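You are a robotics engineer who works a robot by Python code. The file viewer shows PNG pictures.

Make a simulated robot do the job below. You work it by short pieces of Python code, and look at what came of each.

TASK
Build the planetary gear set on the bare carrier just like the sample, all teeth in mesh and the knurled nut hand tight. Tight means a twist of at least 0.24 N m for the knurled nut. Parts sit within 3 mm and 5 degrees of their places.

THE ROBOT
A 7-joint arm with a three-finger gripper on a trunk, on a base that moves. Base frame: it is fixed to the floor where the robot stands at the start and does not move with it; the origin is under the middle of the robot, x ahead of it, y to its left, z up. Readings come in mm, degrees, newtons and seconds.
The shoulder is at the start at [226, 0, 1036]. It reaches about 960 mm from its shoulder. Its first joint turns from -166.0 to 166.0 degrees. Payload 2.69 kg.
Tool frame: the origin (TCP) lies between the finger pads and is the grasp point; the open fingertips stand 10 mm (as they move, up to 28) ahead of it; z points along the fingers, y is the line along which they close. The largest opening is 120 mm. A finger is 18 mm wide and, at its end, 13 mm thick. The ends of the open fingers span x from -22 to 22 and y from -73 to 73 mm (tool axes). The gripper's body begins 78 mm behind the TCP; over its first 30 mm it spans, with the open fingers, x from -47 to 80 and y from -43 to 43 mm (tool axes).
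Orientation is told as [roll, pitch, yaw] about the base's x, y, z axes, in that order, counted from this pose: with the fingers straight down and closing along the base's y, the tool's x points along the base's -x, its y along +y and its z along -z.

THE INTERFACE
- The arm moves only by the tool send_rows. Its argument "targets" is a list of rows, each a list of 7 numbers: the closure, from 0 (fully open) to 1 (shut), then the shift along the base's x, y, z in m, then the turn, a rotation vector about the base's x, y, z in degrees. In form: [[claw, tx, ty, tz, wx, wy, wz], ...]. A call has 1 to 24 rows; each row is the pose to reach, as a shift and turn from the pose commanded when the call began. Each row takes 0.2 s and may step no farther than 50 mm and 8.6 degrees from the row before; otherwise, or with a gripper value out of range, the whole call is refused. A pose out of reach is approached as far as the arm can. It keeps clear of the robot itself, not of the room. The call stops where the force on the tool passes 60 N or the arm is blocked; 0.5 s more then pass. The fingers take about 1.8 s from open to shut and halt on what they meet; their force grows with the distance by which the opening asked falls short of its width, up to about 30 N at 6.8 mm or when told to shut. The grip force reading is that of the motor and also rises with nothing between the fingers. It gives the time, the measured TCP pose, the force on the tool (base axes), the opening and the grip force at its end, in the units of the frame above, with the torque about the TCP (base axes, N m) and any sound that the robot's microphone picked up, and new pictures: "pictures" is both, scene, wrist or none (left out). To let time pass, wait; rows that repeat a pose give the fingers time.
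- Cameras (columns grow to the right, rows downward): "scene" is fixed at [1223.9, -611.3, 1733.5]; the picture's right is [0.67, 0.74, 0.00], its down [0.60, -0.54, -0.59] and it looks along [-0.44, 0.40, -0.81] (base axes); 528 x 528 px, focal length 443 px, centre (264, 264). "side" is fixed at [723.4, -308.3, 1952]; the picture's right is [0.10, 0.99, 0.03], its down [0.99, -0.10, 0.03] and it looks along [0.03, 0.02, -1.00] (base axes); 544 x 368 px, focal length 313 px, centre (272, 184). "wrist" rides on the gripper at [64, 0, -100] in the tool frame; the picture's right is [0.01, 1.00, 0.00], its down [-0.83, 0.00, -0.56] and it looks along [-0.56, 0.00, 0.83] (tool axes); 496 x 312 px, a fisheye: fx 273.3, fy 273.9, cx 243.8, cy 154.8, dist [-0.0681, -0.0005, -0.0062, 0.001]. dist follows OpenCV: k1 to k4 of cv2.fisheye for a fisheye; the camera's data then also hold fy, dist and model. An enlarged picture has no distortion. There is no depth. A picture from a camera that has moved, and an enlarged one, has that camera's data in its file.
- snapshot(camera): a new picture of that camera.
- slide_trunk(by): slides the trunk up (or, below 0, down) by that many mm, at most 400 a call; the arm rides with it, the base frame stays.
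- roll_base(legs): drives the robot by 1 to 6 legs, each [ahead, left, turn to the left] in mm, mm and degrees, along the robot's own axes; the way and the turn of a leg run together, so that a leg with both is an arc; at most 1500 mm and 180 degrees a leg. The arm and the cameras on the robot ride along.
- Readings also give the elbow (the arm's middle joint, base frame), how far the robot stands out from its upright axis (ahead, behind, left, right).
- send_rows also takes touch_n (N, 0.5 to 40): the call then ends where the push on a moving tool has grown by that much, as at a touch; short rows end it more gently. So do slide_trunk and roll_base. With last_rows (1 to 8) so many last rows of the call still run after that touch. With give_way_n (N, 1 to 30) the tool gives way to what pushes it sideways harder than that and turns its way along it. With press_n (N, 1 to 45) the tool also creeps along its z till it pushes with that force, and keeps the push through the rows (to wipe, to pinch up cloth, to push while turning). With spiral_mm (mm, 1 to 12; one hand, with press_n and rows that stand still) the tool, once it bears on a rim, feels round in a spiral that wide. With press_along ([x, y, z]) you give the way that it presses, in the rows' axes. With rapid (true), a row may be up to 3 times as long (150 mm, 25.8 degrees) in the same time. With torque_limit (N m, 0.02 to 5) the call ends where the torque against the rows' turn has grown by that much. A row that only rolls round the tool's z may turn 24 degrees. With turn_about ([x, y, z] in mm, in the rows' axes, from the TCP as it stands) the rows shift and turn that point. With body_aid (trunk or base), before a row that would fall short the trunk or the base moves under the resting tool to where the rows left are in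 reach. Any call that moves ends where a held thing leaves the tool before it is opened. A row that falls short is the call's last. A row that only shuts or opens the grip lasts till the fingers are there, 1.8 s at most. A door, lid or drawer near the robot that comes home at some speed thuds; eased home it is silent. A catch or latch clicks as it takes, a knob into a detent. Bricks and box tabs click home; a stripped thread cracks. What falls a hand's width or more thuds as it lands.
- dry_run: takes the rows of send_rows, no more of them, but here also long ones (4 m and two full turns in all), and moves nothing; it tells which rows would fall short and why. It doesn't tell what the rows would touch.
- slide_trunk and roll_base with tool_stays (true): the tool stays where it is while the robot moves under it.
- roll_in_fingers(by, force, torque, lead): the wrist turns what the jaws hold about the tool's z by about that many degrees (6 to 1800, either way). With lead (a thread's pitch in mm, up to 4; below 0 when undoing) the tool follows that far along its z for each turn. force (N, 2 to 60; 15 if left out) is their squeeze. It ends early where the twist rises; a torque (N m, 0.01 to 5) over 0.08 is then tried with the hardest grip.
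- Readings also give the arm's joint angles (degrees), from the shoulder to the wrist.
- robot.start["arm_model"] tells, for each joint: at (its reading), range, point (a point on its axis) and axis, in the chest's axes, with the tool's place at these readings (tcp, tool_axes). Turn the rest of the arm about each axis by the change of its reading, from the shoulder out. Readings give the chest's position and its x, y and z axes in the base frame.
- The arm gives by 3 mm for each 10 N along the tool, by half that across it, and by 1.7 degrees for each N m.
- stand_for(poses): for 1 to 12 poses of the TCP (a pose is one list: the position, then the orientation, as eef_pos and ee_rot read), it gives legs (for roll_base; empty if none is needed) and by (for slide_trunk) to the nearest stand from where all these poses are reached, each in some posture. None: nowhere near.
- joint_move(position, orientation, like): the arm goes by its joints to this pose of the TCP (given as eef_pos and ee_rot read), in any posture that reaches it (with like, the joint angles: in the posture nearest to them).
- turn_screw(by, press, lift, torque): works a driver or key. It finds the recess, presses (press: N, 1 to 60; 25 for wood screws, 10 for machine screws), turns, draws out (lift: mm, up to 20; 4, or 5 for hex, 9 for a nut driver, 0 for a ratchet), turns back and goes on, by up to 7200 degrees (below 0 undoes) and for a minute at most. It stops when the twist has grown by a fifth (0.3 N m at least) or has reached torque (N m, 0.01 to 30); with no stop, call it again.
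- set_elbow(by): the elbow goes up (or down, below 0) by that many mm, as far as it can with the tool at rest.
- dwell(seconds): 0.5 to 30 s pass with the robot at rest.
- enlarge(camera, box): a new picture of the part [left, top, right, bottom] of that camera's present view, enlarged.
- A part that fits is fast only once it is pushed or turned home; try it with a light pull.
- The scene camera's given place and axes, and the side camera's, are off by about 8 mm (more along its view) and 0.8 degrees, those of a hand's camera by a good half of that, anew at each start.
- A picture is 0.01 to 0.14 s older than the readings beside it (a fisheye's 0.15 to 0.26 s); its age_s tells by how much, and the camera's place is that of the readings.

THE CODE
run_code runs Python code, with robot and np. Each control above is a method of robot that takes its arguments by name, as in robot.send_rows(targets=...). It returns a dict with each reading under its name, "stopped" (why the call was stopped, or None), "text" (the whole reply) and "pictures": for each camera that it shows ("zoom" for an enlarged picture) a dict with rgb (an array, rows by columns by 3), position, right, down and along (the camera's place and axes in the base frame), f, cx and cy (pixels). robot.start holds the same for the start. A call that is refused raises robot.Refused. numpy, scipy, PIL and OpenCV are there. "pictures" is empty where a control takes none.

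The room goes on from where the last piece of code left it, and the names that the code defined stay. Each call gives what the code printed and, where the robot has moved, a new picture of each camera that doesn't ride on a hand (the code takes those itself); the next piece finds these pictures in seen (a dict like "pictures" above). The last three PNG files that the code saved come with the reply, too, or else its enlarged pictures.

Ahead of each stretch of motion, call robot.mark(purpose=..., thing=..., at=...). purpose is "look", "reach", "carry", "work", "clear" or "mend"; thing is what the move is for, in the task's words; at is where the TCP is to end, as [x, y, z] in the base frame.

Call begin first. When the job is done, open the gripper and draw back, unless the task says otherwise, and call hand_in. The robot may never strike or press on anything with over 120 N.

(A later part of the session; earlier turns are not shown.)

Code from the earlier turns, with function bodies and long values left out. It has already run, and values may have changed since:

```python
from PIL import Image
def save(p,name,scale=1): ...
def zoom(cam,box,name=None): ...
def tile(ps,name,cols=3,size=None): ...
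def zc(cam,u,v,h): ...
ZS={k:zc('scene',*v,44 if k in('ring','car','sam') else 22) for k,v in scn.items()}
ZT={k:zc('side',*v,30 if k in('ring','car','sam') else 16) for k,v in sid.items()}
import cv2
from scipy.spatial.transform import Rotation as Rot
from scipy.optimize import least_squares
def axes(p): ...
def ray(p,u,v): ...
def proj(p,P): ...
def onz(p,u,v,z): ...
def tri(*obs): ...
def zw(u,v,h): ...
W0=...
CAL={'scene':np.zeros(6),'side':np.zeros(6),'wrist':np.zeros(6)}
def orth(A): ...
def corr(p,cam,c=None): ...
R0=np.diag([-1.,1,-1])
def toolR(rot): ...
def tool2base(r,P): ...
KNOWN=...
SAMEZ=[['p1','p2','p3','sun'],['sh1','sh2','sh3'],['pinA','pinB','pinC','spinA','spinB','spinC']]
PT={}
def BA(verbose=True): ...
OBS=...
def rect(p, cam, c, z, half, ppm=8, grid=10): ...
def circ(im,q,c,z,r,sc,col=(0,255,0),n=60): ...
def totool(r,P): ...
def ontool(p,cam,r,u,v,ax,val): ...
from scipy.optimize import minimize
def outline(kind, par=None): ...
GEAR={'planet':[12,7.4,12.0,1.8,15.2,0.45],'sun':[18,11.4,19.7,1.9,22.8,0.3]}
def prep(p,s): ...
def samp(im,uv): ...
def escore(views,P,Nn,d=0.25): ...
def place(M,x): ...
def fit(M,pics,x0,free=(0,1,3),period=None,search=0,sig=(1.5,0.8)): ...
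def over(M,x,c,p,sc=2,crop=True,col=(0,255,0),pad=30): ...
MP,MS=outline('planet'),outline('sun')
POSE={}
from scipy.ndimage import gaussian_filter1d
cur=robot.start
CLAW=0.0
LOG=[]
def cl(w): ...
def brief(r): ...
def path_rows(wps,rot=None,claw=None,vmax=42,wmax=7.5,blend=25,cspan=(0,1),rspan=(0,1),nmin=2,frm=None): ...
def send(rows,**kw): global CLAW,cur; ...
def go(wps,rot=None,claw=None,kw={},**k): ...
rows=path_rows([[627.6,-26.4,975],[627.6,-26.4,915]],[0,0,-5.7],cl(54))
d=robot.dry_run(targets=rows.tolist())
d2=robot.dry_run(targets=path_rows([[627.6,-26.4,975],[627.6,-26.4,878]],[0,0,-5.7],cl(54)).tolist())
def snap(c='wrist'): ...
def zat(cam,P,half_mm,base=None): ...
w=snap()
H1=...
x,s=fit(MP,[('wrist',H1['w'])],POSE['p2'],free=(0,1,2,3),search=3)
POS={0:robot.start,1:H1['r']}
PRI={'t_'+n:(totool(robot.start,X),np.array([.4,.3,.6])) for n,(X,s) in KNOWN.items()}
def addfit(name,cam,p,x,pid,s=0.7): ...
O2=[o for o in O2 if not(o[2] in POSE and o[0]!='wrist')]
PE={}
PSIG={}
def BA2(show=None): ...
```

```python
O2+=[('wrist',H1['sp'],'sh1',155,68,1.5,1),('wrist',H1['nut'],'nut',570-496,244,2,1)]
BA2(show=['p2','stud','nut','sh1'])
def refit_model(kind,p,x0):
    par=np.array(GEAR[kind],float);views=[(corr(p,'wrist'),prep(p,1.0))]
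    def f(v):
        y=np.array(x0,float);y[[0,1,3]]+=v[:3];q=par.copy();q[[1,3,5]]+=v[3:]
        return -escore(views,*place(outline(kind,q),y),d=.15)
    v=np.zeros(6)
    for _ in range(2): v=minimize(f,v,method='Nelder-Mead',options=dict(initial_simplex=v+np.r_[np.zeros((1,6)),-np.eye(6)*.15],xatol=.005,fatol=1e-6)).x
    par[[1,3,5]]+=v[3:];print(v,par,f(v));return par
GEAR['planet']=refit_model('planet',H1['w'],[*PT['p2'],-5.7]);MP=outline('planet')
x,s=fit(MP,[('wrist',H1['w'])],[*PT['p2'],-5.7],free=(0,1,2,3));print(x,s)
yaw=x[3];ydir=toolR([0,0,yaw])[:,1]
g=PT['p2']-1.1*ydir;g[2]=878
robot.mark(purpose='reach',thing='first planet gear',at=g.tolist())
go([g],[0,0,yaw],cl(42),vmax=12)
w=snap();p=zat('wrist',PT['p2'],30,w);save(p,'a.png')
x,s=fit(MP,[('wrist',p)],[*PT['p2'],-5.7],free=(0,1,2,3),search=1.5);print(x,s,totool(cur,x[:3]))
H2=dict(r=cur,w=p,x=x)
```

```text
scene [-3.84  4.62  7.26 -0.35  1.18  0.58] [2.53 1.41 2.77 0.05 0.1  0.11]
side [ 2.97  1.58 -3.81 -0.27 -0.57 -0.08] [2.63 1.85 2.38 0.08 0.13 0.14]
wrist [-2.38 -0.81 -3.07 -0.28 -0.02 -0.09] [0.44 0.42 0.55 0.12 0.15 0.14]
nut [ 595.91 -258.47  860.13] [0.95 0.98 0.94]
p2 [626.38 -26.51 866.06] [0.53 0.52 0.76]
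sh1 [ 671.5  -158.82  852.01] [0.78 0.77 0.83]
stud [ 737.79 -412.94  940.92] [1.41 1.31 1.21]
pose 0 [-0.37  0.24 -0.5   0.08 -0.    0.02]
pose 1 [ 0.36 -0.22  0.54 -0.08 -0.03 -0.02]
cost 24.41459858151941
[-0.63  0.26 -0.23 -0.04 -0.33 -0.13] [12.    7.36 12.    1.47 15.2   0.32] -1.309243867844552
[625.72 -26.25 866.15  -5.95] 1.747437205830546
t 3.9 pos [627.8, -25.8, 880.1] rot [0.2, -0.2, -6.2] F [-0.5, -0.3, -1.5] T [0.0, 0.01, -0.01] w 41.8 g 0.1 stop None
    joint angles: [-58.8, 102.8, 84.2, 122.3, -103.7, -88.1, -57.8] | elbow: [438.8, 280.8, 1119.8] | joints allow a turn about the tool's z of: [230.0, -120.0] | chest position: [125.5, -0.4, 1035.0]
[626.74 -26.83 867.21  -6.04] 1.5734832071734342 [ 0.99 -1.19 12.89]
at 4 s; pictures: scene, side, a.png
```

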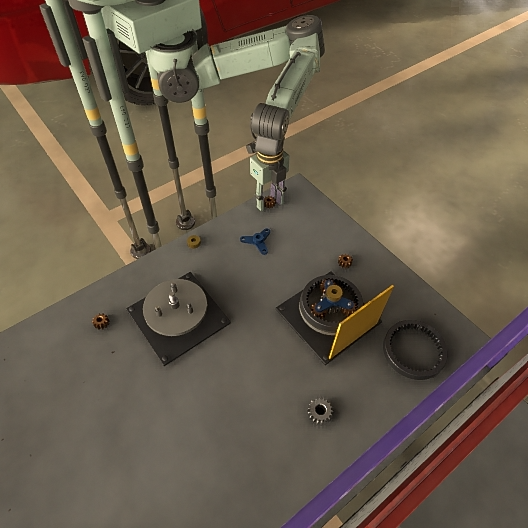

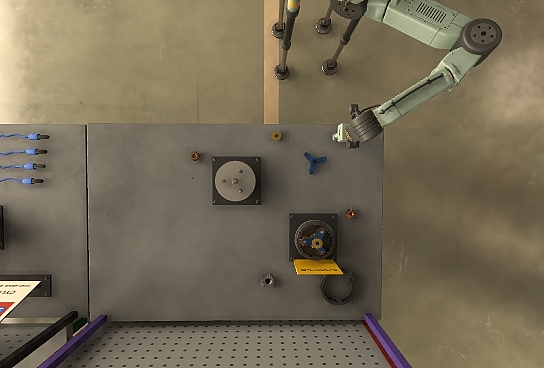

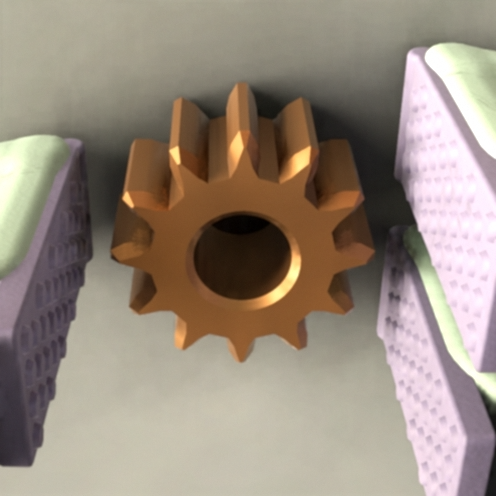

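```python
d=toolR(cur['ee_rot'])@np.array([0.9,-1.5,0.8])/1000
send([[cl(36),*d,0,0,0],[1,*d,0,0,0]])
def inhand(M,x0,half=30,period=None,search=2,name='a.png',free=(0,1,2,3)):
    w=snap();p=zat('wrist',x0[:3],half,w)
    x,s=fit(M,[('wrist',p)],x0,free=free,search=search,period=period)
    print('fit',x,round(s,2),'in tool',totool(cur,x[:3]),'rel yaw',round(x[3]-cur['ee_rot'][2],2))
    if name: Image.fromarray(over(M,x,'wrist',p,crop=False)).save(name)
    return x,p
x,p=inhand(MP,[*tool2base(cur,[0,1,12.5]),-6])
```

```text
t 4.8 pos [625.6, -28.6, 878.4] rot [0.2, -0.2, -6.2] F [0.2, -0.7, -0.4] T [0.02, 0.04, 0.01] w 32.4 g 29.6 stop None
    joint angles: [-58.7, 102.8, 84.2, 122.6, -103.6, -88.0, -58.2] | elbow: [438.8, 280.8, 1119.8] | joints allow a turn about the tool's z of: [230.0, -120.0] | chest position: [125.5, -0.4, 1035.0]
fit [626.47 -28.06 868.68  -6.33] 1.65 in tool [-0.77  0.6   9.72] rel yaw -0.13
at 5 s; pictures: scene, side, a.png
```

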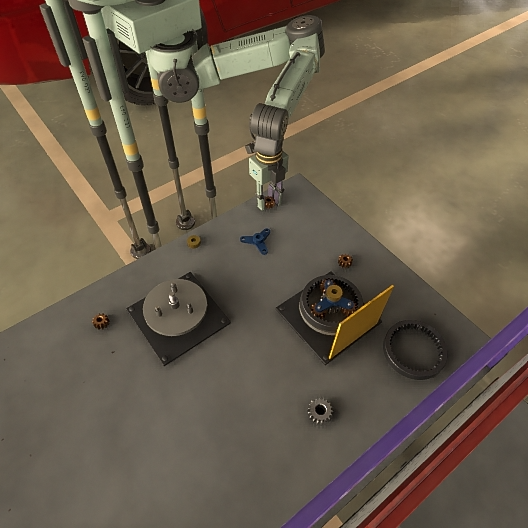

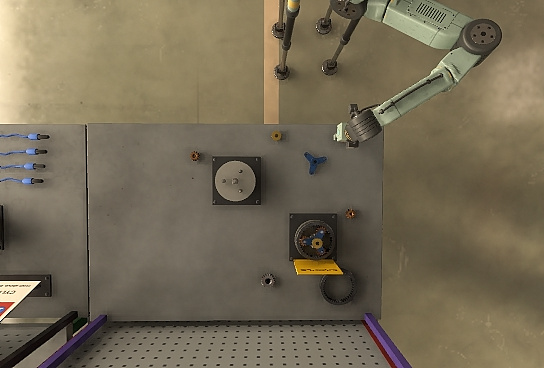

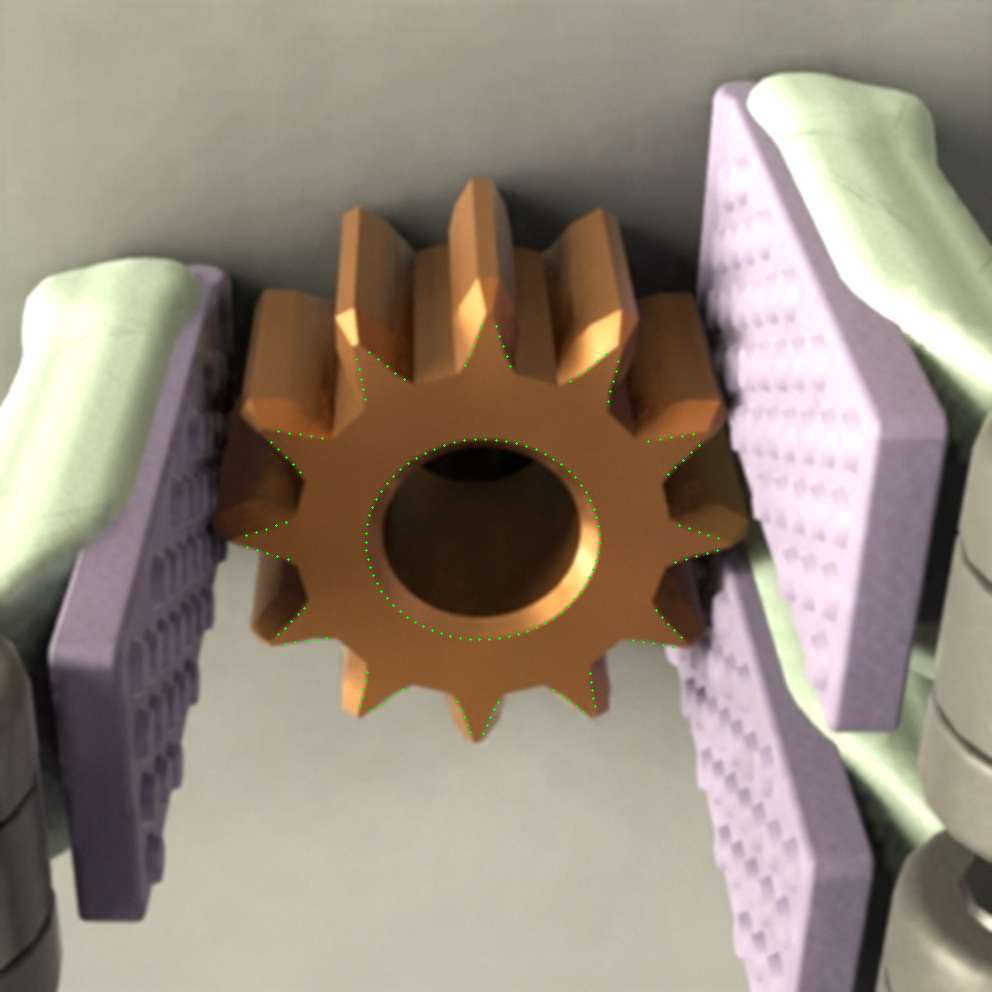

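```python
robot.mark(purpose='carry',thing='first planet gear',at=[707.5,-391,926])
go([[625.6,-28.6,1000]],[0,0,-20.9],rspan=(.2,1),vmax=35)
p=zat('scene',tool2base(cur,[0,0,12]),45);w=zat('wrist',tool2base(cur,[0,0,12]),30)
H3=dict(r=cur,s=p,w=w)
r=robot.roll_base(legs=[[266,-150,0]]);cur=r;brief(r);print(r['robot x, y, heading'])
p=zat('scene',tool2base(cur,[0,0,12]),45);w=zat('wrist',tool2base(cur,[0,0,12]),30)
H4=dict(r=cur,s=p,w=w)
tile([H3['s'],H3['w'],p,w],'a.png',cols=2)
```

```text
t 6.4 pos [625.6, -27.1, 1000.6] rot [-0.3, 0.2, -20.8] F [-0.5, -0.9, -1.9] T [0.02, 0.0, 0.02] w 32.4 g 29.5 stop None
    joint angles: [-58.1, 108.4, 69.9, 114.6, -115.7, -99.5, -41.1] | elbow: [430.1, 271.6, 1163.6] | joints allow a turn about the tool's z of: [220.0, -140.0] | chest position: [126.2, 0.4, 1037.2]
t 8.8 pos [890.5, -178.5, 999.9] rot [-0.3, 0.1, -20.9] F [0.1, 0.4, -0.9] T [0.0, 0.03, -0.02] w 32.4 g 30.0 stop None
    joint angles: [-58.1, 108.4, 69.9, 114.5, -115.6, -99.5, -41.1] | elbow: [698.2, 119.0, 1161.6] | chest position: [391.9, -150.0, 1036.6]
[268.2, -146.7, -0.1]
at 9 s; pictures: scene, side, a.png
```

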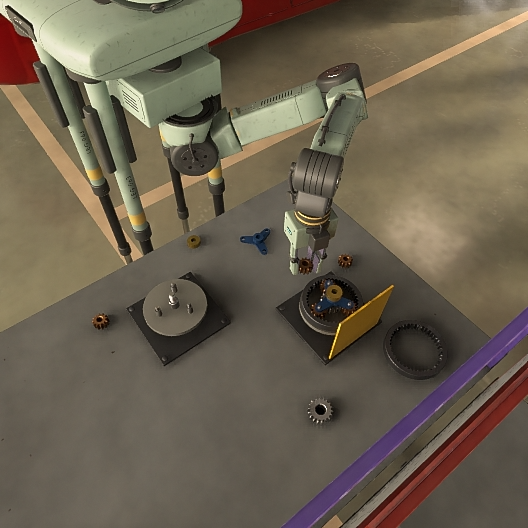

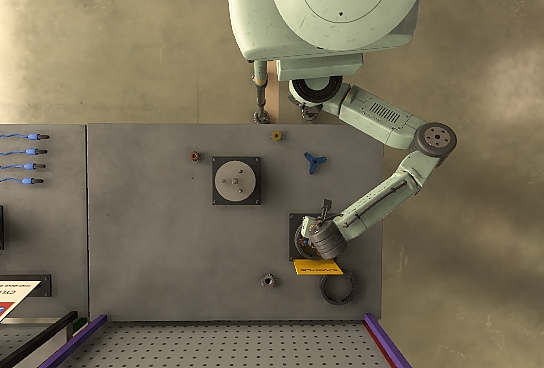

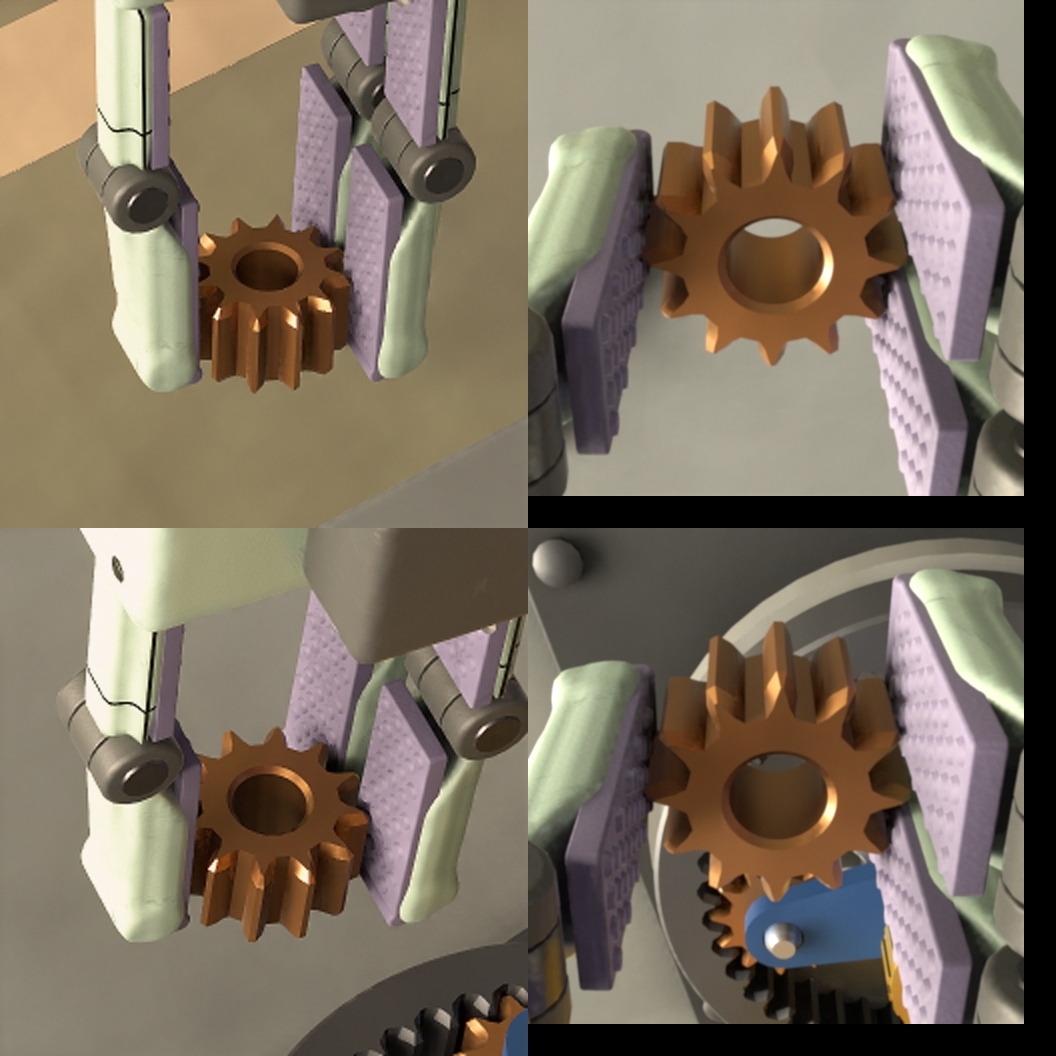

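```python
POS[3]=H3['r'];POS[4]=H4['r'];POS[2]=H2['r']
addfit('p2','wrist',H2['w'],H2['x'],2,1.0)
PT['t_p2']=np.array([-1,.6,11.])
for i,H in((3,H3),(4,H4)):
    for c,k in(('scene','s'),('wrist','w')):
        x,s=fit(MP,[(c,H[k])],[*tool2base(H['r'],[-1,.6,11]),-21],free=(0,1,2,3) if c=='wrist' else (0,1,3),search=2);print(i,c,x,s,totool(H['r'],x[:3]))
        addfit('t_p2',c,H[k],x,i,.6 if c=='scene' else 1)
w=snap();save(w,'a.png',2)
W4={k:zat('wrist',PT[k],h,w) for k,h in(('p3',28),('stud',45),('sun',35))}
tile(list(W4.values()),'b.png')
for k,M in(('p3',MP),('sun',MS)):
    x,s=fit(M,[('wrist',W4[k])],[*PT[k],POSE[k][3]],search=3);print(k,x,s);W4['x'+k]=x
```

```text
3 scene [627.26 -27.84 989.59 -21.13] 1.4099194987115469 [-1.85 -0.05 11.  ]
3 wrist [626.37 -27.15 990.32 -20.9 ] 1.5992085077386893 [-0.78  0.28 10.27]
4 scene [ 892.93 -179.65  988.9   -21.07] 1.462870150462657 [-2.7  -0.15 11.  ]
4 wrist [ 892.07 -178.36  990.33  -21.1 ] 1.5947724244712098 [-1.43  0.74  9.57]
p3 [896.74 -24.47 866.03 -15.21] 1.3721394341981539
sun [1101.22 -338.62  866.03   -0.21] 1.1661211767613644
at 9 s; pictures: a.png, b.png
```

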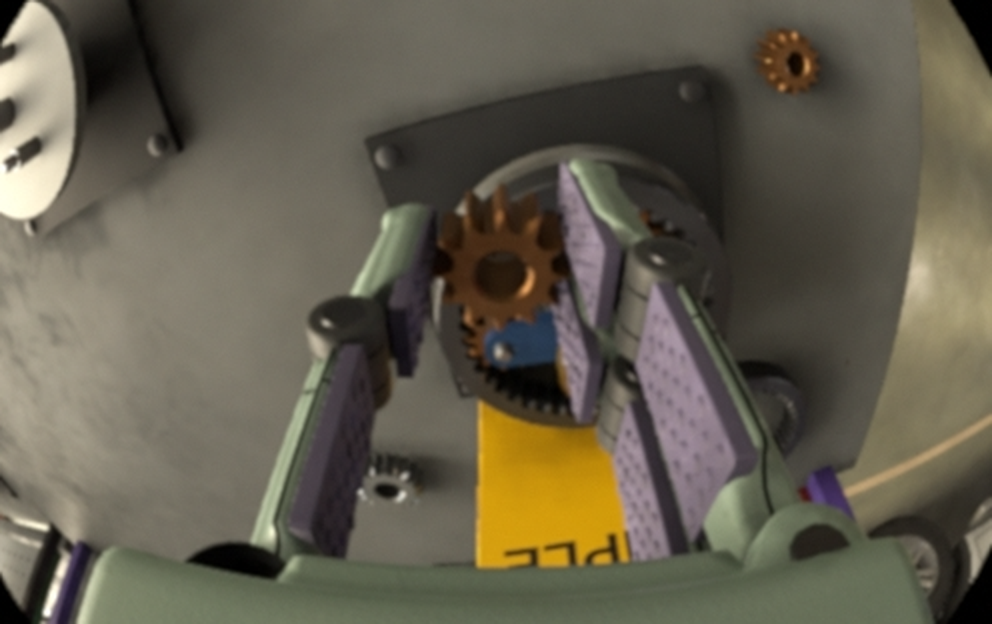

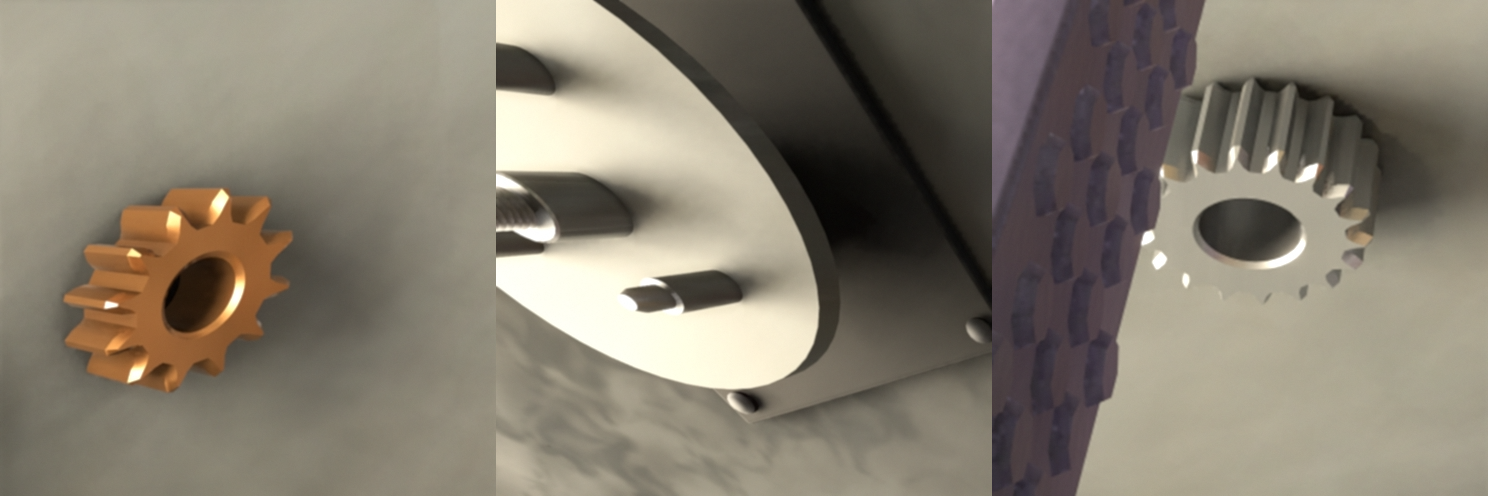

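```python
r=robot.snapshot(camera='wrist');print(r['text'],list(r.keys()))
for nm,rr,p in [('0',robot.start,robot.start['pictures']['wrist']),('0z',robot.start,W0['p2']),('1',H1['r'],H1['w']),('1b',H1['r'],H1['nut']),('2',H2['r'],H2['w']),('3',H3['r'],H3['w']),('4',H4['r'],H4['w']),('4b',H4['r'],W4['sun']),('now',cur,r['pictures']['wrist'])]:
    print(nm,p['position'],totool(rr,p['position']),np.round(axes(p)@toolR(rr['ee_rot']),4).tolist())
```

```text
taken ['stopped', 'text', 'taken', 'pictures']
0 [ 554.5  179.1 1207.5] [  63.     -1.31 -100.1 ] [[0.0075, 1.0, -0.0001], [-0.8302, 0.0062, -0.5574], [-0.5574, 0.0044, 0.8302]]
0z [ 554.5  179.1 1207.5] [  63.     -1.31 -100.1 ] [[0.0075, 1.0, -0.0001], [-0.8302, 0.0062, -0.5574], [-0.5574, 0.0044, 0.8302]]
1 [ 564.1  -22.7 1014.5] [  62.88   -0.08 -100.5 ] [[0.0059, 0.9999, 0.002], [-0.8323, 0.006, -0.5544], [-0.5545, 0.0017, 0.8322]]
1b [ 564.1  -22.7 1014.5] [  62.88   -0.08 -100.5 ] [[0.0059, 0.9999, 0.002], [-0.8323, 0.006, -0.5544], [-0.5545, 0.0017, 0.8322]]
2 [563.6 -21.  978.5] [ 64.    -1.82 -98.63] [[0.0054, 1.0, -0.0004], [-0.8315, 0.0042, -0.5554], [-0.5555, 0.0033, 0.8316]]
3 [ 566.4   -5.7 1099.8] [ 63.29  -1.54 -98.97] [[0.0049, 0.9999, -0.0027], [-0.8305, 0.0025, -0.557], [-0.557, 0.005, 0.8304]]
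4 [ 832.2 -156.6 1099.8] [ 62.45  -0.86 -99.79] [[0.0026, 1.0, -0.0018], [-0.8318, 0.0011, -0.5553], [-0.5553, 0.003, 0.8317]]
4b [ 832.2 -156.6 1099.8] [ 62.45  -0.86 -99.79] [[0.0026, 1.0, -0.0018], [-0.8318, 0.0011, -0.5553], [-0.5553, 0.003, 0.8317]]
now [ 832.2 -156.6 1099.8] [ 62.45  -0.86 -99.79] [[0.0026, 1.0, -0.0018], [-0.8318, 0.0011, -0.5553], [-0.5553, 0.003, 0.8317]]
at 9 s; pictures: none, as the robot has not moved
```

```python
MT=np.array([63.5,-0.5,-99.7]);MA=orth(np.array([[0.0055,1,-0.0005],[-0.8313,0.0042,-0.5558],[-0.5558,0.0035,0.8313]]))
def fused(r,p):
    Rc=orth(axes(p)).T@MA;Rr=toolR(r['ee_rot']);R=orth(Rc+Rr)
    t=(np.array(p['position'])-R@MT+np.array(r['eef_pos']))/2
    q=dict(r);q['eef_pos']=t;q['ee_rot']=Rot.from_matrix(R@R0).as_euler('xyz',degrees=True);q['fused']=True;return q
def setpose(p,r):
    R=toolR(r['ee_rot']);p['position']=np.array(r['eef_pos'])+R@MT;p['right'],p['down'],p['along']=MA@R.T;return p
for i,p in((0,W0['p2']),(1,H1['w']),(2,H2['w']),(3,H3['w']),(4,H4['w'])): POS[i]=fused(POS[i],p)
addfit('p3','wrist',W4['p3'],W4['xp3'],4,1.);addfit('sun','wrist',W4['sun'],W4['xsun'],4,1.)
O2+=[('wrist',W4['stud'],'pinC',629-496,302,1.5,4),('wrist',H4['w'],'spinA',783-528,945-528,1.5,4)]
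for o in O2:
    if o[0]=='wrist': setpose(o[1],POS[o[6]])
def snap(c='wrist'):
    global cur
    p=robot.snapshot(camera=c)['pictures'][c]
    if c=='wrist':
        if not cur.get('fused'): cur=fused(cur,p)
        setpose(p,cur)
    return p
_zat=zat
def zat(cam,P,half_mm,base=None):
    p=_zat(cam,np.array(P,float),half_mm,base)
    return setpose(p,cur) if cam=='wrist' else p
class DD(dict):
    def get(self,k,d=None): return np.array([.4,.4,.4,.07,.07,.07])
PSIG=DD()
BA2(show=['p1','p2','p3','sun','stud','pinA','pinB','pinC','t_p2','t_h1','t_h4','nut','spider','snut'])
```

```text
scene [-3.44  3.86  6.9  -0.4   1.21  0.49] [1.32 1.09 1.49 0.05 0.06 0.06]
side [ 1.06  3.52 -3.63 -0.25 -0.45 -0.16] [2.17 1.54 1.36 0.07 0.11 0.07]
wrist [-2.72 -0.55 -3.29 -0.45  0.08 -0.14] [0.26 0.35 0.44 0.08 0.08 0.08]
nut [ 597.33 -258.28  860.39] [0.56 0.51 0.8 ]
p1 [ 640.17 -547.8   866.82] [0.8  0.79 0.6 ]
p2 [627.59 -26.53 866.8 ] [0.36 0.29 0.58]
p3 [896.33 -24.7  866.86] [0.46 0.43 0.59]
pinA [ 735.9  -450.54  926.27] [0.76 0.72 0.65]
pinB [ 709.39 -390.96  926.27] [0.72 0.66 0.65]
pinC [ 773.87 -397.63  926.29] [0.67 0.65 0.65]
snut [ 966.73 -164.48  951.29] [0.64 0.7  1.12]
spider [ 701.48 -134.22  864.97] [0.49 0.44 0.8 ]
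stud [ 739.45 -412.71  941.98] [0.8  0.69 1.12]
sun [1102.35 -337.94  866.82] [0.79 0.73 0.59]
t_h1 [21.78 27.02 27.35] [0.26 0.22 0.6 ]
t_h4 [-21.95  27.36  27.19] [0.27 0.24 0.57]
t_p2 [-2.11  1.12 11.17] [0.28 0.19 0.52]
pose 0 [ 0.02  0.11 -0.21  0.03  0.01  0.04]
pose 1 [ 1.17 -0.18  0.99 -0.06 -0.02 -0.03]
pose 2 [-0.56 -0.12 -0.28 -0.    0.   -0.  ]
pose 3 [-0.22  0.08  0.25  0.    0.    0.  ]
pose 4 [-0.02  0.12 -0.42  0.03 -0.02 -0.  ]
cost 33.48415466980063
at 9 s; pictures: none, as the robot has not moved
```

```python
def tcp_for(target,rot,inh): return np.array(target,float)-toolR(rot)@np.array(inh,float)
rot=[0,0,-21];g=tcp_for([*PT['pinB'][:2],926.3+6+20],rot,PT['t_p2'])
w=snap()
rows=path_rows([g+[0,0,28],g],rot,blend=18);print(len(rows),robot.dry_run(targets=rows.tolist())['text'])
robot.mark(purpose='carry',thing='first planet gear',at=[g[0],g[1],927])
send(rows)
w=snap();save(w,'a.png',2)
H5=dict(r=cur,w=zat('wrist',tool2base(cur,[0,0,12]),30,w),s=zat('scene',[*PT['pinB'][:2],925],50),st=zat('wrist',PT['stud'],30,w),all=zat('wrist',tool2base(cur,[0,0,20]),70,w))
ims=[]
for c,k in(('scene','s'),('wrist','st'),('wrist','all')):
    q=corr(H5[k],c);im=cv2.resize(np.asarray(H5[k]['rgb']).astype(np.uint8),None,fx=1.5,fy=1.5,interpolation=cv2.INTER_CUBIC)
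    circ(im,q,PT['stud'],895.5,67.7,1.5,n=120);circ(im,q,PT['stud'],PT['stud'][2],4.8,1.5,n=20)
    for kk in 'ABC': circ(im,q,PT['pin'+kk],895.5,6,1.5,n=16);circ(im,q,PT['pin'+kk],926.3,2.6,1.5,n=10)
    ims.append(im)
tile(ims[:2],'b.png',cols=2);tile(ims[2:],'c.png',cols=1)
```

```text
10 every row is in reach
t 11.1 pos [707.0, -391.4, 963.6] rot [-0.2, 0.1, -21.0] F [0.0, 0.1, -0.3] T [0.01, -0.01, -0.02] w 32.4 g 30.3 stop None
    joint angles: [-23.2, 108.0, 68.2, 131.0, -117.9, -93.4, -91.4] | elbow: [812.0, -49.8, 1159.9] | joints allow a turn about the tool's z of: [270.0, -90.0] | chest position: [392.2, -150.3, 1036.6]
at 11 s; pictures: scene, side, a.png, b.png, c.png
```

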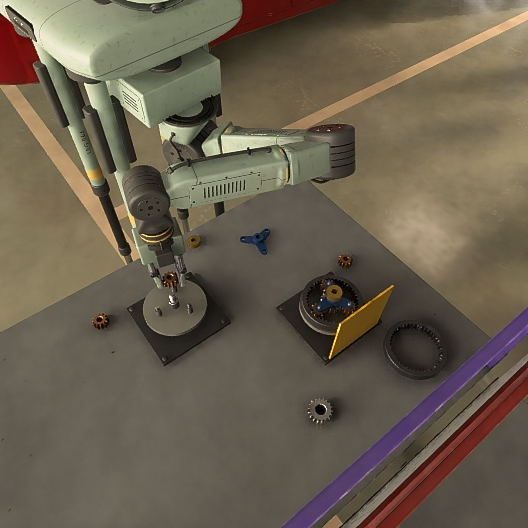

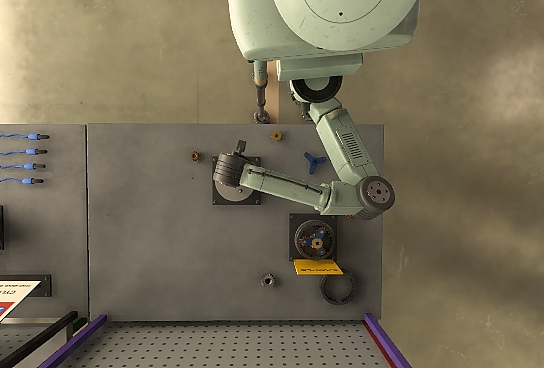

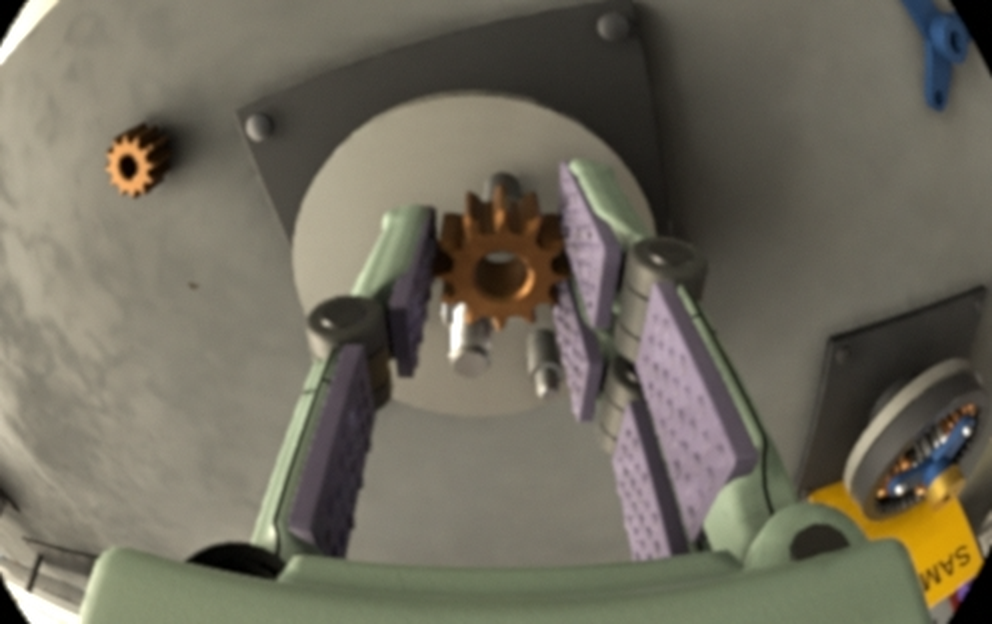

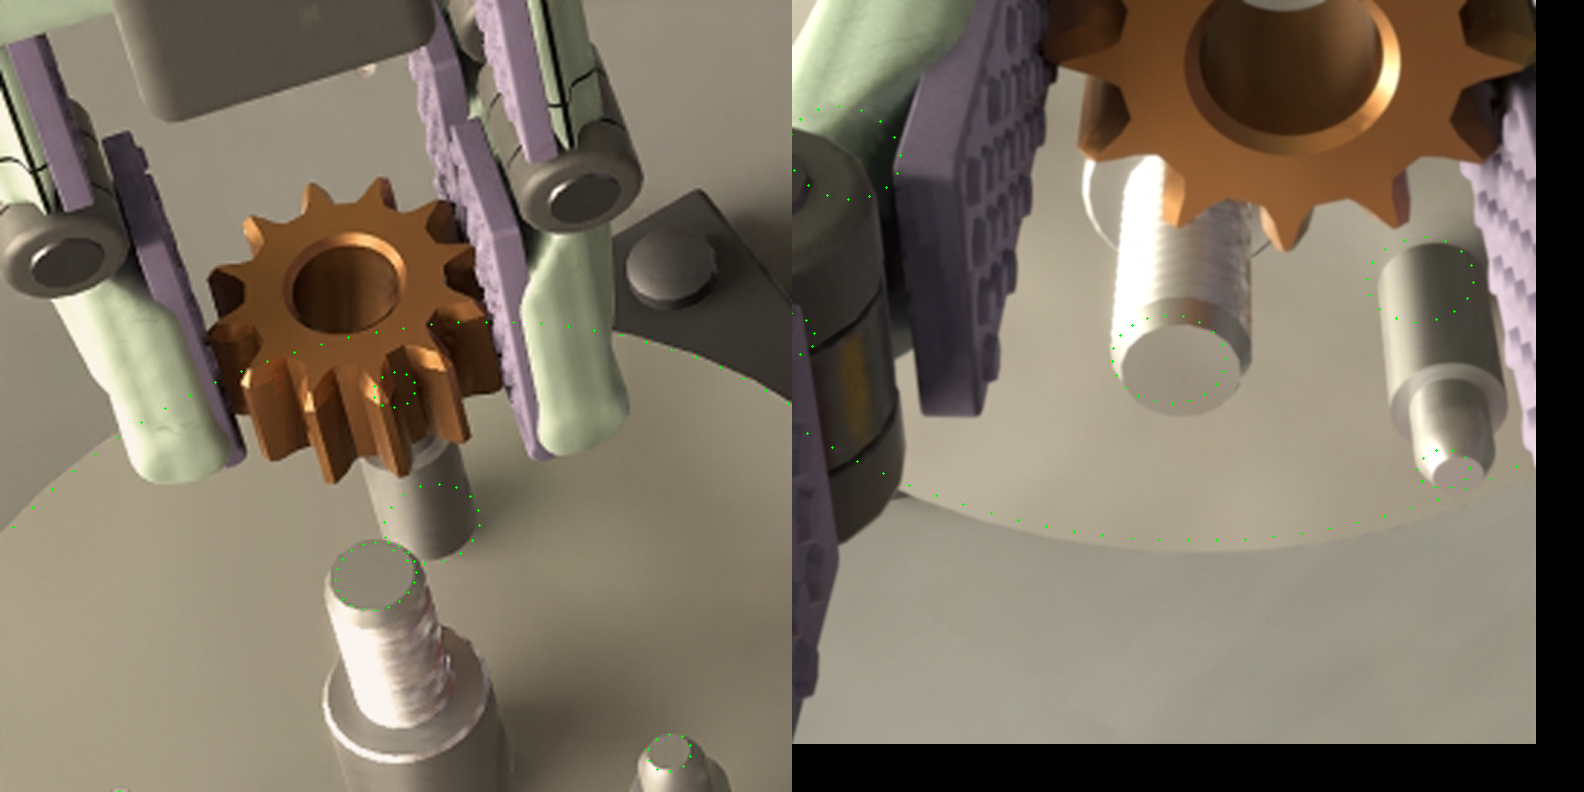

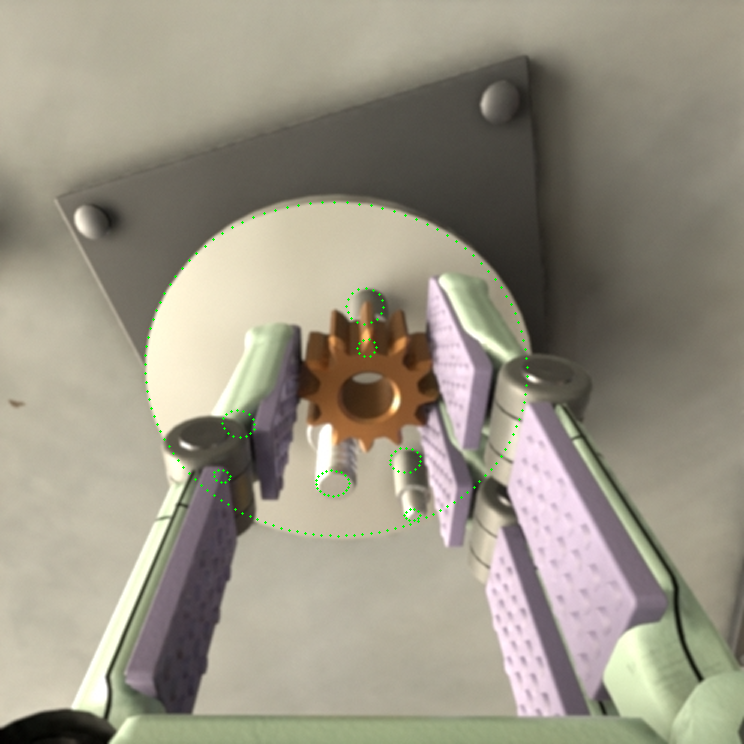

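```python
POS[5]=cur
O2+=[('wrist',H5['st'],'stud',(1181-792)/1.5,369.5/1.5,1,5),('wrist',H5['st'],'pinC',(1458-792)/1.5,475.5/1.5,1,5)]
for c,k in(('scene','s'),('wrist','w')):
    x,s=fit(MP,[(c,H5[k])],[*tool2base(cur,PT['t_p2']),-21],search=2);print(c,x,s,totool(cur,x[:3]))
    addfit('t_p2',c,H5[k],x,5,.6 if c=='scene' else 1)
H5['p1']=zat('wrist',PT['p1'],28,w);x,s=fit(MP,[('wrist',H5['p1'])],[*PT['p1'],POSE['p1'][3]],search=2);print(x,s);addfit('p1','wrist',H5['p1'],x,5,1)
def ring_pts(c,z,r,n=48,a0=0,a1=360):
    a=np.radians(np.linspace(a0,a1,n,endpoint=False));N=np.c_[np.cos(a),np.sin(a),0*a];return N*r+[c[0],c[1],z],N
# finer centres of the pin tops in the first fixed-camera pictures
O2=[o for o in O2 if not(o[2] in('stud','pinA','pinB','pinC') and o[0]!='wrist')]
ims=[]
for k,rr in(('stud',4.8),('pinA',2.45),('pinB',2.45),('pinC',2.45)):
    for c,Z in(('scene',ZS),('side',ZT)):
        M=ring_pts([0,0],0,rr,24);x,s=fit(M,[(c,Z['car'])],[*PT[k],0],free=(0,1),sig=(.7,.6));print(k,c,x[:3]-PT[k]);addfit(k,c,Z['car'],x,0,.6)
        ims.append(over(M,x,c,Z['car'],sc=6,pad=50))
tile(ims,'a.png',cols=4,size=300)
BA2(show=['p1','p3','sun','stud','pinA','pinB','pinC','t_p2','t_h1','t_h4'])
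def truepos(i,X): return np.array(POS[i]['eef_pos'])+PE[i][:3]+Rot.from_rotvec(np.radians(PE[i][3:])).apply(toolR(POS[i]['ee_rot'])@np.array(X,float))
print('gear - pin',truepos(5,PT['t_p2'])-PT['pinB'])
print([np.linalg.norm((PT['pin'+k]-PT['stud'])[:2]) for k in 'ABC'])
sm=zat('wrist',[966.7,-164.5,925],60,w);save(sm,'b.png',1.5)
```

```text
scene [ 709.56 -393.49  952.42  -21.04] 1.561453485859609 [-2.43 -1.05 11.18]
wrist [ 710.13 -391.39  952.42  -21.02] 1.5879173737837313 [-2.21  1.11 11.17]
[ 639.9  -546.1   866.82    4.23] 2.066197414679622
stud scene [-0.24 -0.2   0.  ]
stud side [ 0.61 -0.7   0.  ]
pinA scene [-0.46 -0.06  0.  ]
pinA side [ 0.34 -0.42  0.  ]
pinB scene [-0.64 -0.    0.  ]
pinB side [ 0.08 -0.28  0.  ]
pinC scene [-0.1   0.04  0.  ]
pinC side [ 0.63 -0.33  0.  ]
scene [-2.53  3.5   9.9  -0.38  1.19  0.48] [1.23 1.   1.22 0.05 0.06 0.05]
side [ 1.63  3.02 -1.23 -0.26 -0.43 -0.17] [1.93 1.29 1.14 0.07 0.1  0.06]
wrist [-2.84 -0.28 -3.22 -0.37  0.15 -0.2 ] [0.25 0.34 0.44 0.08 0.07 0.07]
p1 [ 640.32 -546.15  867.28] [0.55 0.63 0.56]
p3 [895.64 -24.42 867.34] [0.41 0.39 0.55]
pinA [ 735.92 -449.38  927.32] [0.52 0.55 0.56]
pinB [ 709.27 -389.95  927.32] [0.48 0.49 0.56]
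pinC [ 774.07 -396.74  927.34] [0.46 0.48 0.55]
stud [ 739.72 -412.11  943.32] [0.46 0.49 0.57]
sun [1101.21 -336.72  867.3 ] [0.65 0.59 0.55]
t_h1 [21.77 27.01 27.26] [0.26 0.22 0.6 ]
t_h4 [-21.91  27.36  27.08] [0.27 0.24 0.57]
t_p2 [-1.98  1.06 10.73] [0.27 0.18 0.5 ]
pose 0 [-0.02 -0.11 -0.3   0.01 -0.02  0.  ]
pose 1 [ 1.15 -0.01  1.32 -0.05 -0.02 -0.03]
pose 2 [-0.44  0.05 -0.24  0.    0.    0.  ]
pose 3 [ 0.04  0.19  0.12  0.   -0.    0.  ]
pose 4 [-0.21  0.46 -0.18  0.01  0.03 -0.02]
pose 5 [-0.11 -0.66 -0.1   0.03 -0.03  0.07]
res scene t_p2 5 [ 2.77 -0.43]
cost 41.98579779749861
gear - pin [ 0.52 -2.07 25.45]
[np.float64(37.461110334491174), np.float64(37.66210669987871), np.float64(37.62870791930887)]
at 11 s; pictures: a.png, b.png
```

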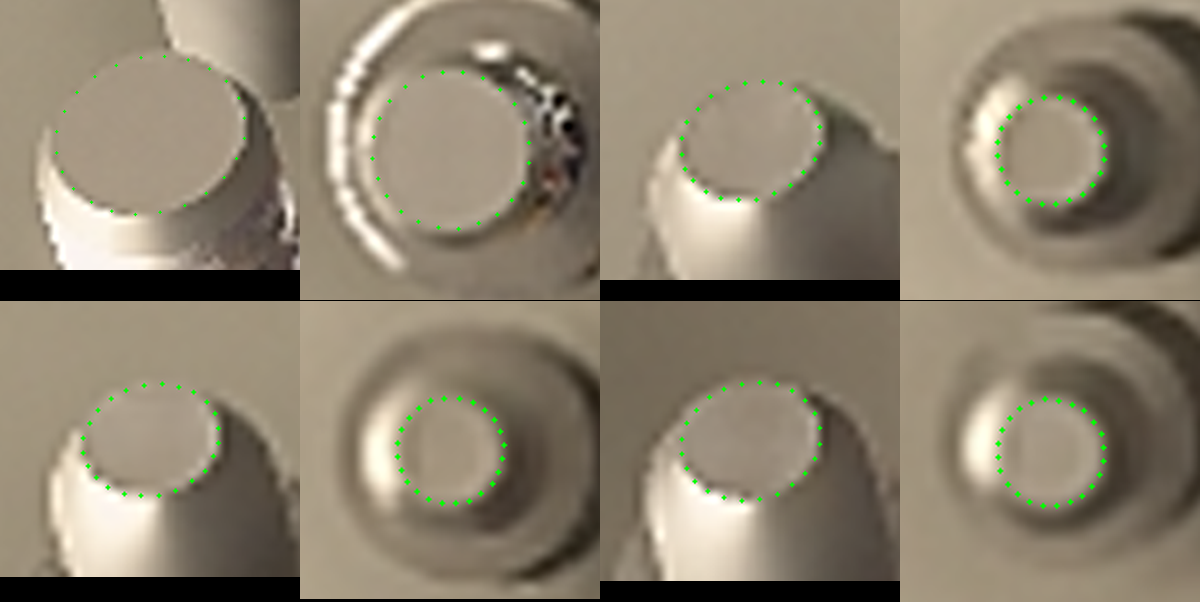

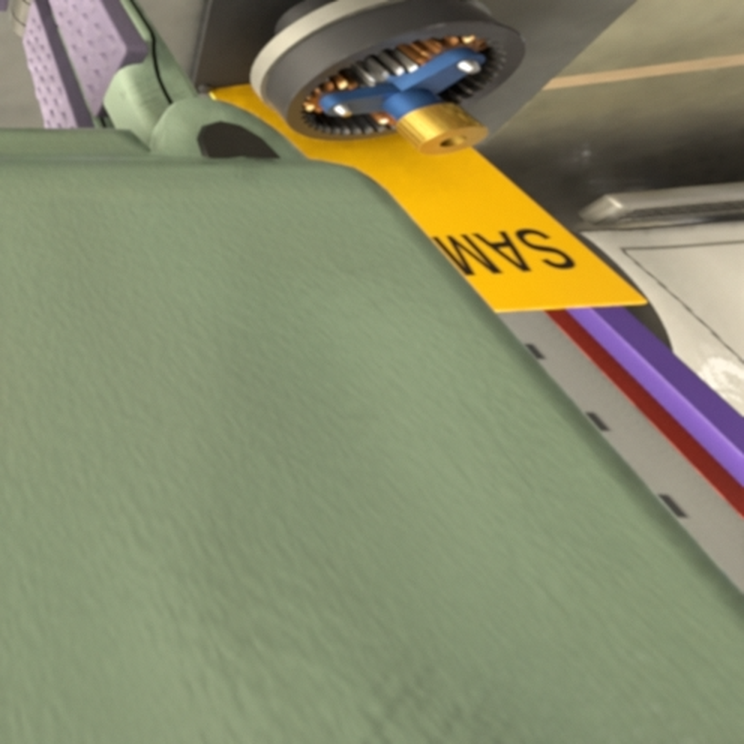

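```python
def rel(d,n=3,w=(0,0,0),claw=None,lead=1.0,**kw):
    t=np.arange(1,n+1)/n;tl=np.minimum(1,t/lead);c=CLAW if claw is None else claw
    return send(np.c_[np.full(n,c),tl*d[0]/1000,tl*d[1]/1000,t*d[2]/1000,np.outer(tl,w)],**kw)
RAD={'stud':4.8,'pinA':2.45,'pinB':2.45,'pinC':2.45}
def locate(feats,held=None,name='a.png',extra=[],scene=True):
    # returns the true tool pose (t,R) from known points; held=(model, tool-frame point, rel yaw, half)
    w=snap();ob=[];ims=[]
    for k in feats:
        if k in RAD: M=ring_pts([0,0],0,RAD[k],32);p=zat('wrist',PT[k],18,w);x,s=fit(M,[('wrist',p)],[*PT[k],0],free=(0,1),search=2.5)
        else: M=MS if 'sun' in k else MP;p=zat('wrist',PT[k],30,w);x,s=fit(M,[('wrist',p)],[*PT[k],POSE[k][3]],search=2)
        ims.append(over(M,x,'wrist',p,pad=60));q=corr(p,'wrist');ob.append(('w',q,PT[k],proj(q,x[:3])[0],1.5));print(k,x[:2]-PT[k][:2],round(x[3],1),round(s,2))
    if held:
        M,X,ry,half=held
        for c in(('wrist','scene') if scene else ('wrist',)):
            p=zat(c,tool2base(cur,X),half,w if c=='wrist' else None);x,s=fit(M,[(c,p)],[*tool2base(cur,X),cur['ee_rot'][2]+ry],search=2)
            ims.append(over(M,x,c,p,pad=120));print('held',c,totool(cur,x[:3]),'phase',round(x[3],2),round(s,2))
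            if c=='scene': q=corr(p,c);ob.append(('s',q,X,proj(q,x[:3])[0],.8))
            else: X=totool(cur,x[:3])
    t=np.array(cur['eef_pos']);R=toolR(cur['ee_rot'])
    def res(e):
        RE=Rot.from_rotvec(np.radians(e[3:])).as_matrix();r=list(e/np.array([.6,.6,.6,.08,.08,.08]))
        for k,q,P,uv,s in ob:
            r+=list((proj(q,t+RE.T@(P-t-e[:3]) if k=='w' else t+e[:3]+RE@R@P)[0]-uv)/s)
        return r
    s=least_squares(res,np.zeros(6),loss='soft_l1');e=s.x;print('pose err',e,'res',np.array(res(e))[6:])
    T=t+e[:3];RR=Rot.from_rotvec(np.radians(e[3:])).as_matrix()@R
    if name: tile(ims,name,cols=min(3,len(ims)),size=420)
    return T,RR,(T+RR@X if held else None)
rel([-0.5,2.2,-12],3,lead=.6,touch_n=6)
T,RR,G=locate(['stud','pinC','p1'],(MP,PT['t_p2'],0,30));print('gear-pin',G-PT['pinB'])
```

```text
t 12.2 pos [708.3, -387.9, 952.4] rot [-0.3, 0.1, -20.9] F [-0.7, 0.5, -2.1] T [-0.02, -0.01, 0.0] w 32.4 g 30.0 stop None
    joint angles: [-23.8, 107.1, 69.4, 132.2, -116.5, -92.7, -91.4] | elbow: [815.4, -44.6, 1152.8] | joints allow a turn about the tool's z of: [270.0, -90.0] | chest position: [392.1, -150.2, 1036.6]
stud [1.25 0.57] 0.0 1.16
pinC [-3.1  -0.01] 0.0 1.02
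p1 [ 0.05 -0.31] 4.4 2.0
held wrist [-1.95  1.08 10.73] phase -20.82 1.63
held scene [-2.15  0.49 10.73] phase -21.04 1.64
pose err [-0.28 -0.49 -0.38  0.05 -0.07  0.02] res [-3.86 -3.39 10.19 16.43  0.56  0.03  0.19 -0.15]
gear-pin [ 0.81  1.47 13.91]
at 12 s; pictures: scene, side, a.png
```

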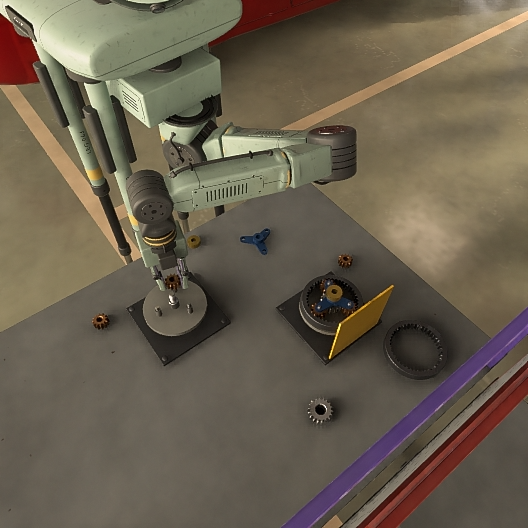

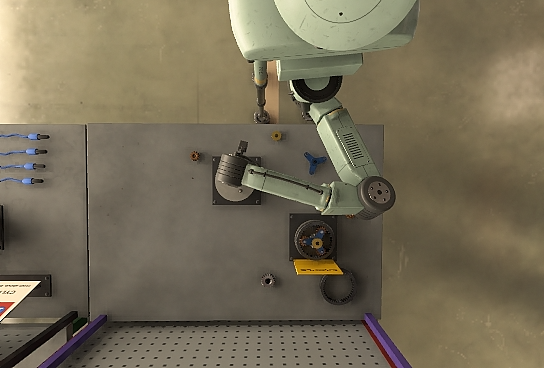

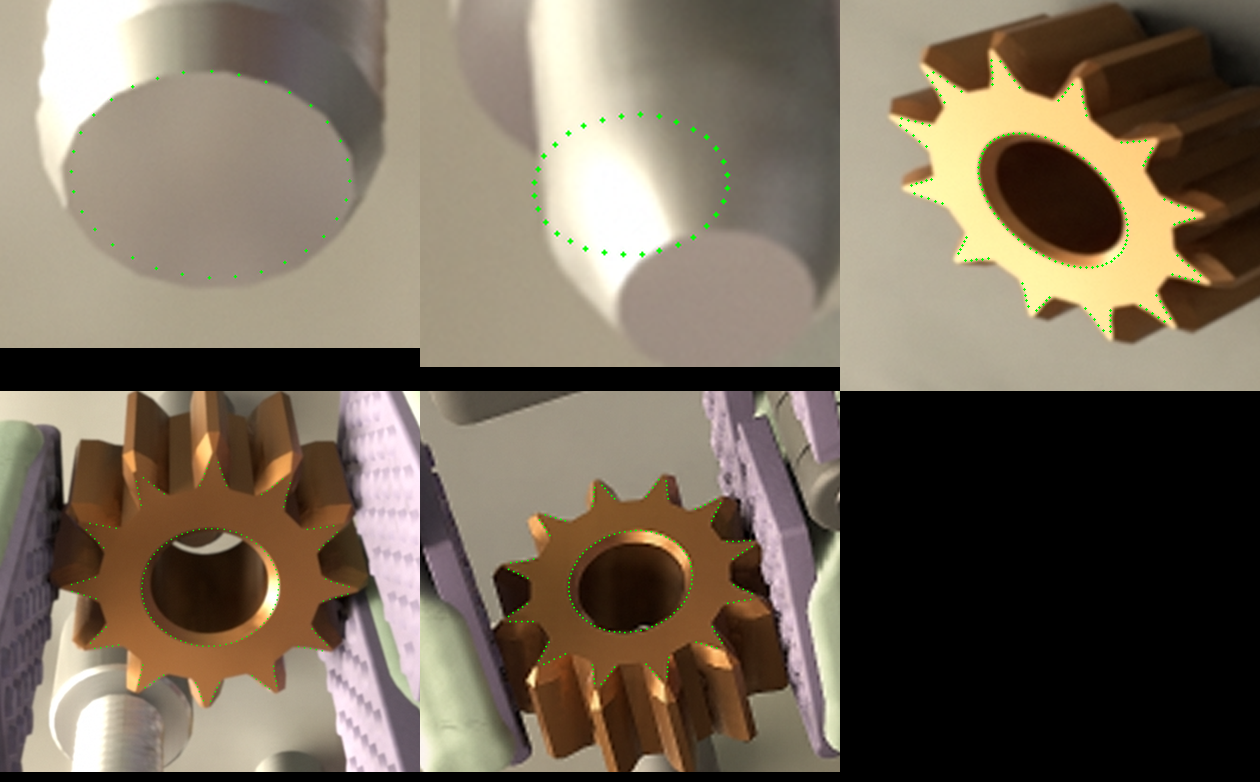

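```python
RAD={'stud':4.97,'pinA':2.5,'pinB':2.5,'pinC':2.5}
_fit=fit
def fit(M,pics,x0,sig=None,**k):
    if sig is None:
        c,p=pics[0];uv=proj(corr(p,c),[x0[:3],np.array(x0[:3])+[1,0,0],np.array(x0[:3])+[0,1,0]]);ppm=np.linalg.norm(uv[1:]-uv[0],axis=1).mean()
        sig=(max(1.0,.25*ppm),max(.7,.08*ppm))
    return _fit(M,pics,x0,sig=sig,**k)
T,RR,G=locate(['stud','pinC','p1'],(MP,PT['t_p2'],0,30));print('gear-pin',G-PT['pinB'])
```

```text
stud [1.47 0.43] 0.0 1.54
pinC [-3.19  0.03] 0.0 1.0
p1 [ 0.05 -0.31] 4.4 2.03
held wrist [-1.95  1.08 10.73] phase -20.83 1.64
held scene [-2.15  0.49 10.73] phase -21.04 1.67
pose err [-0.29 -0.48 -0.4   0.05 -0.07  0.02] res [-3.55 -4.68 10.05 17.11  0.53  0.07  0.19 -0.15]
gear-pin [ 0.8   1.48 13.89]
at 12 s; pictures: a.png
```

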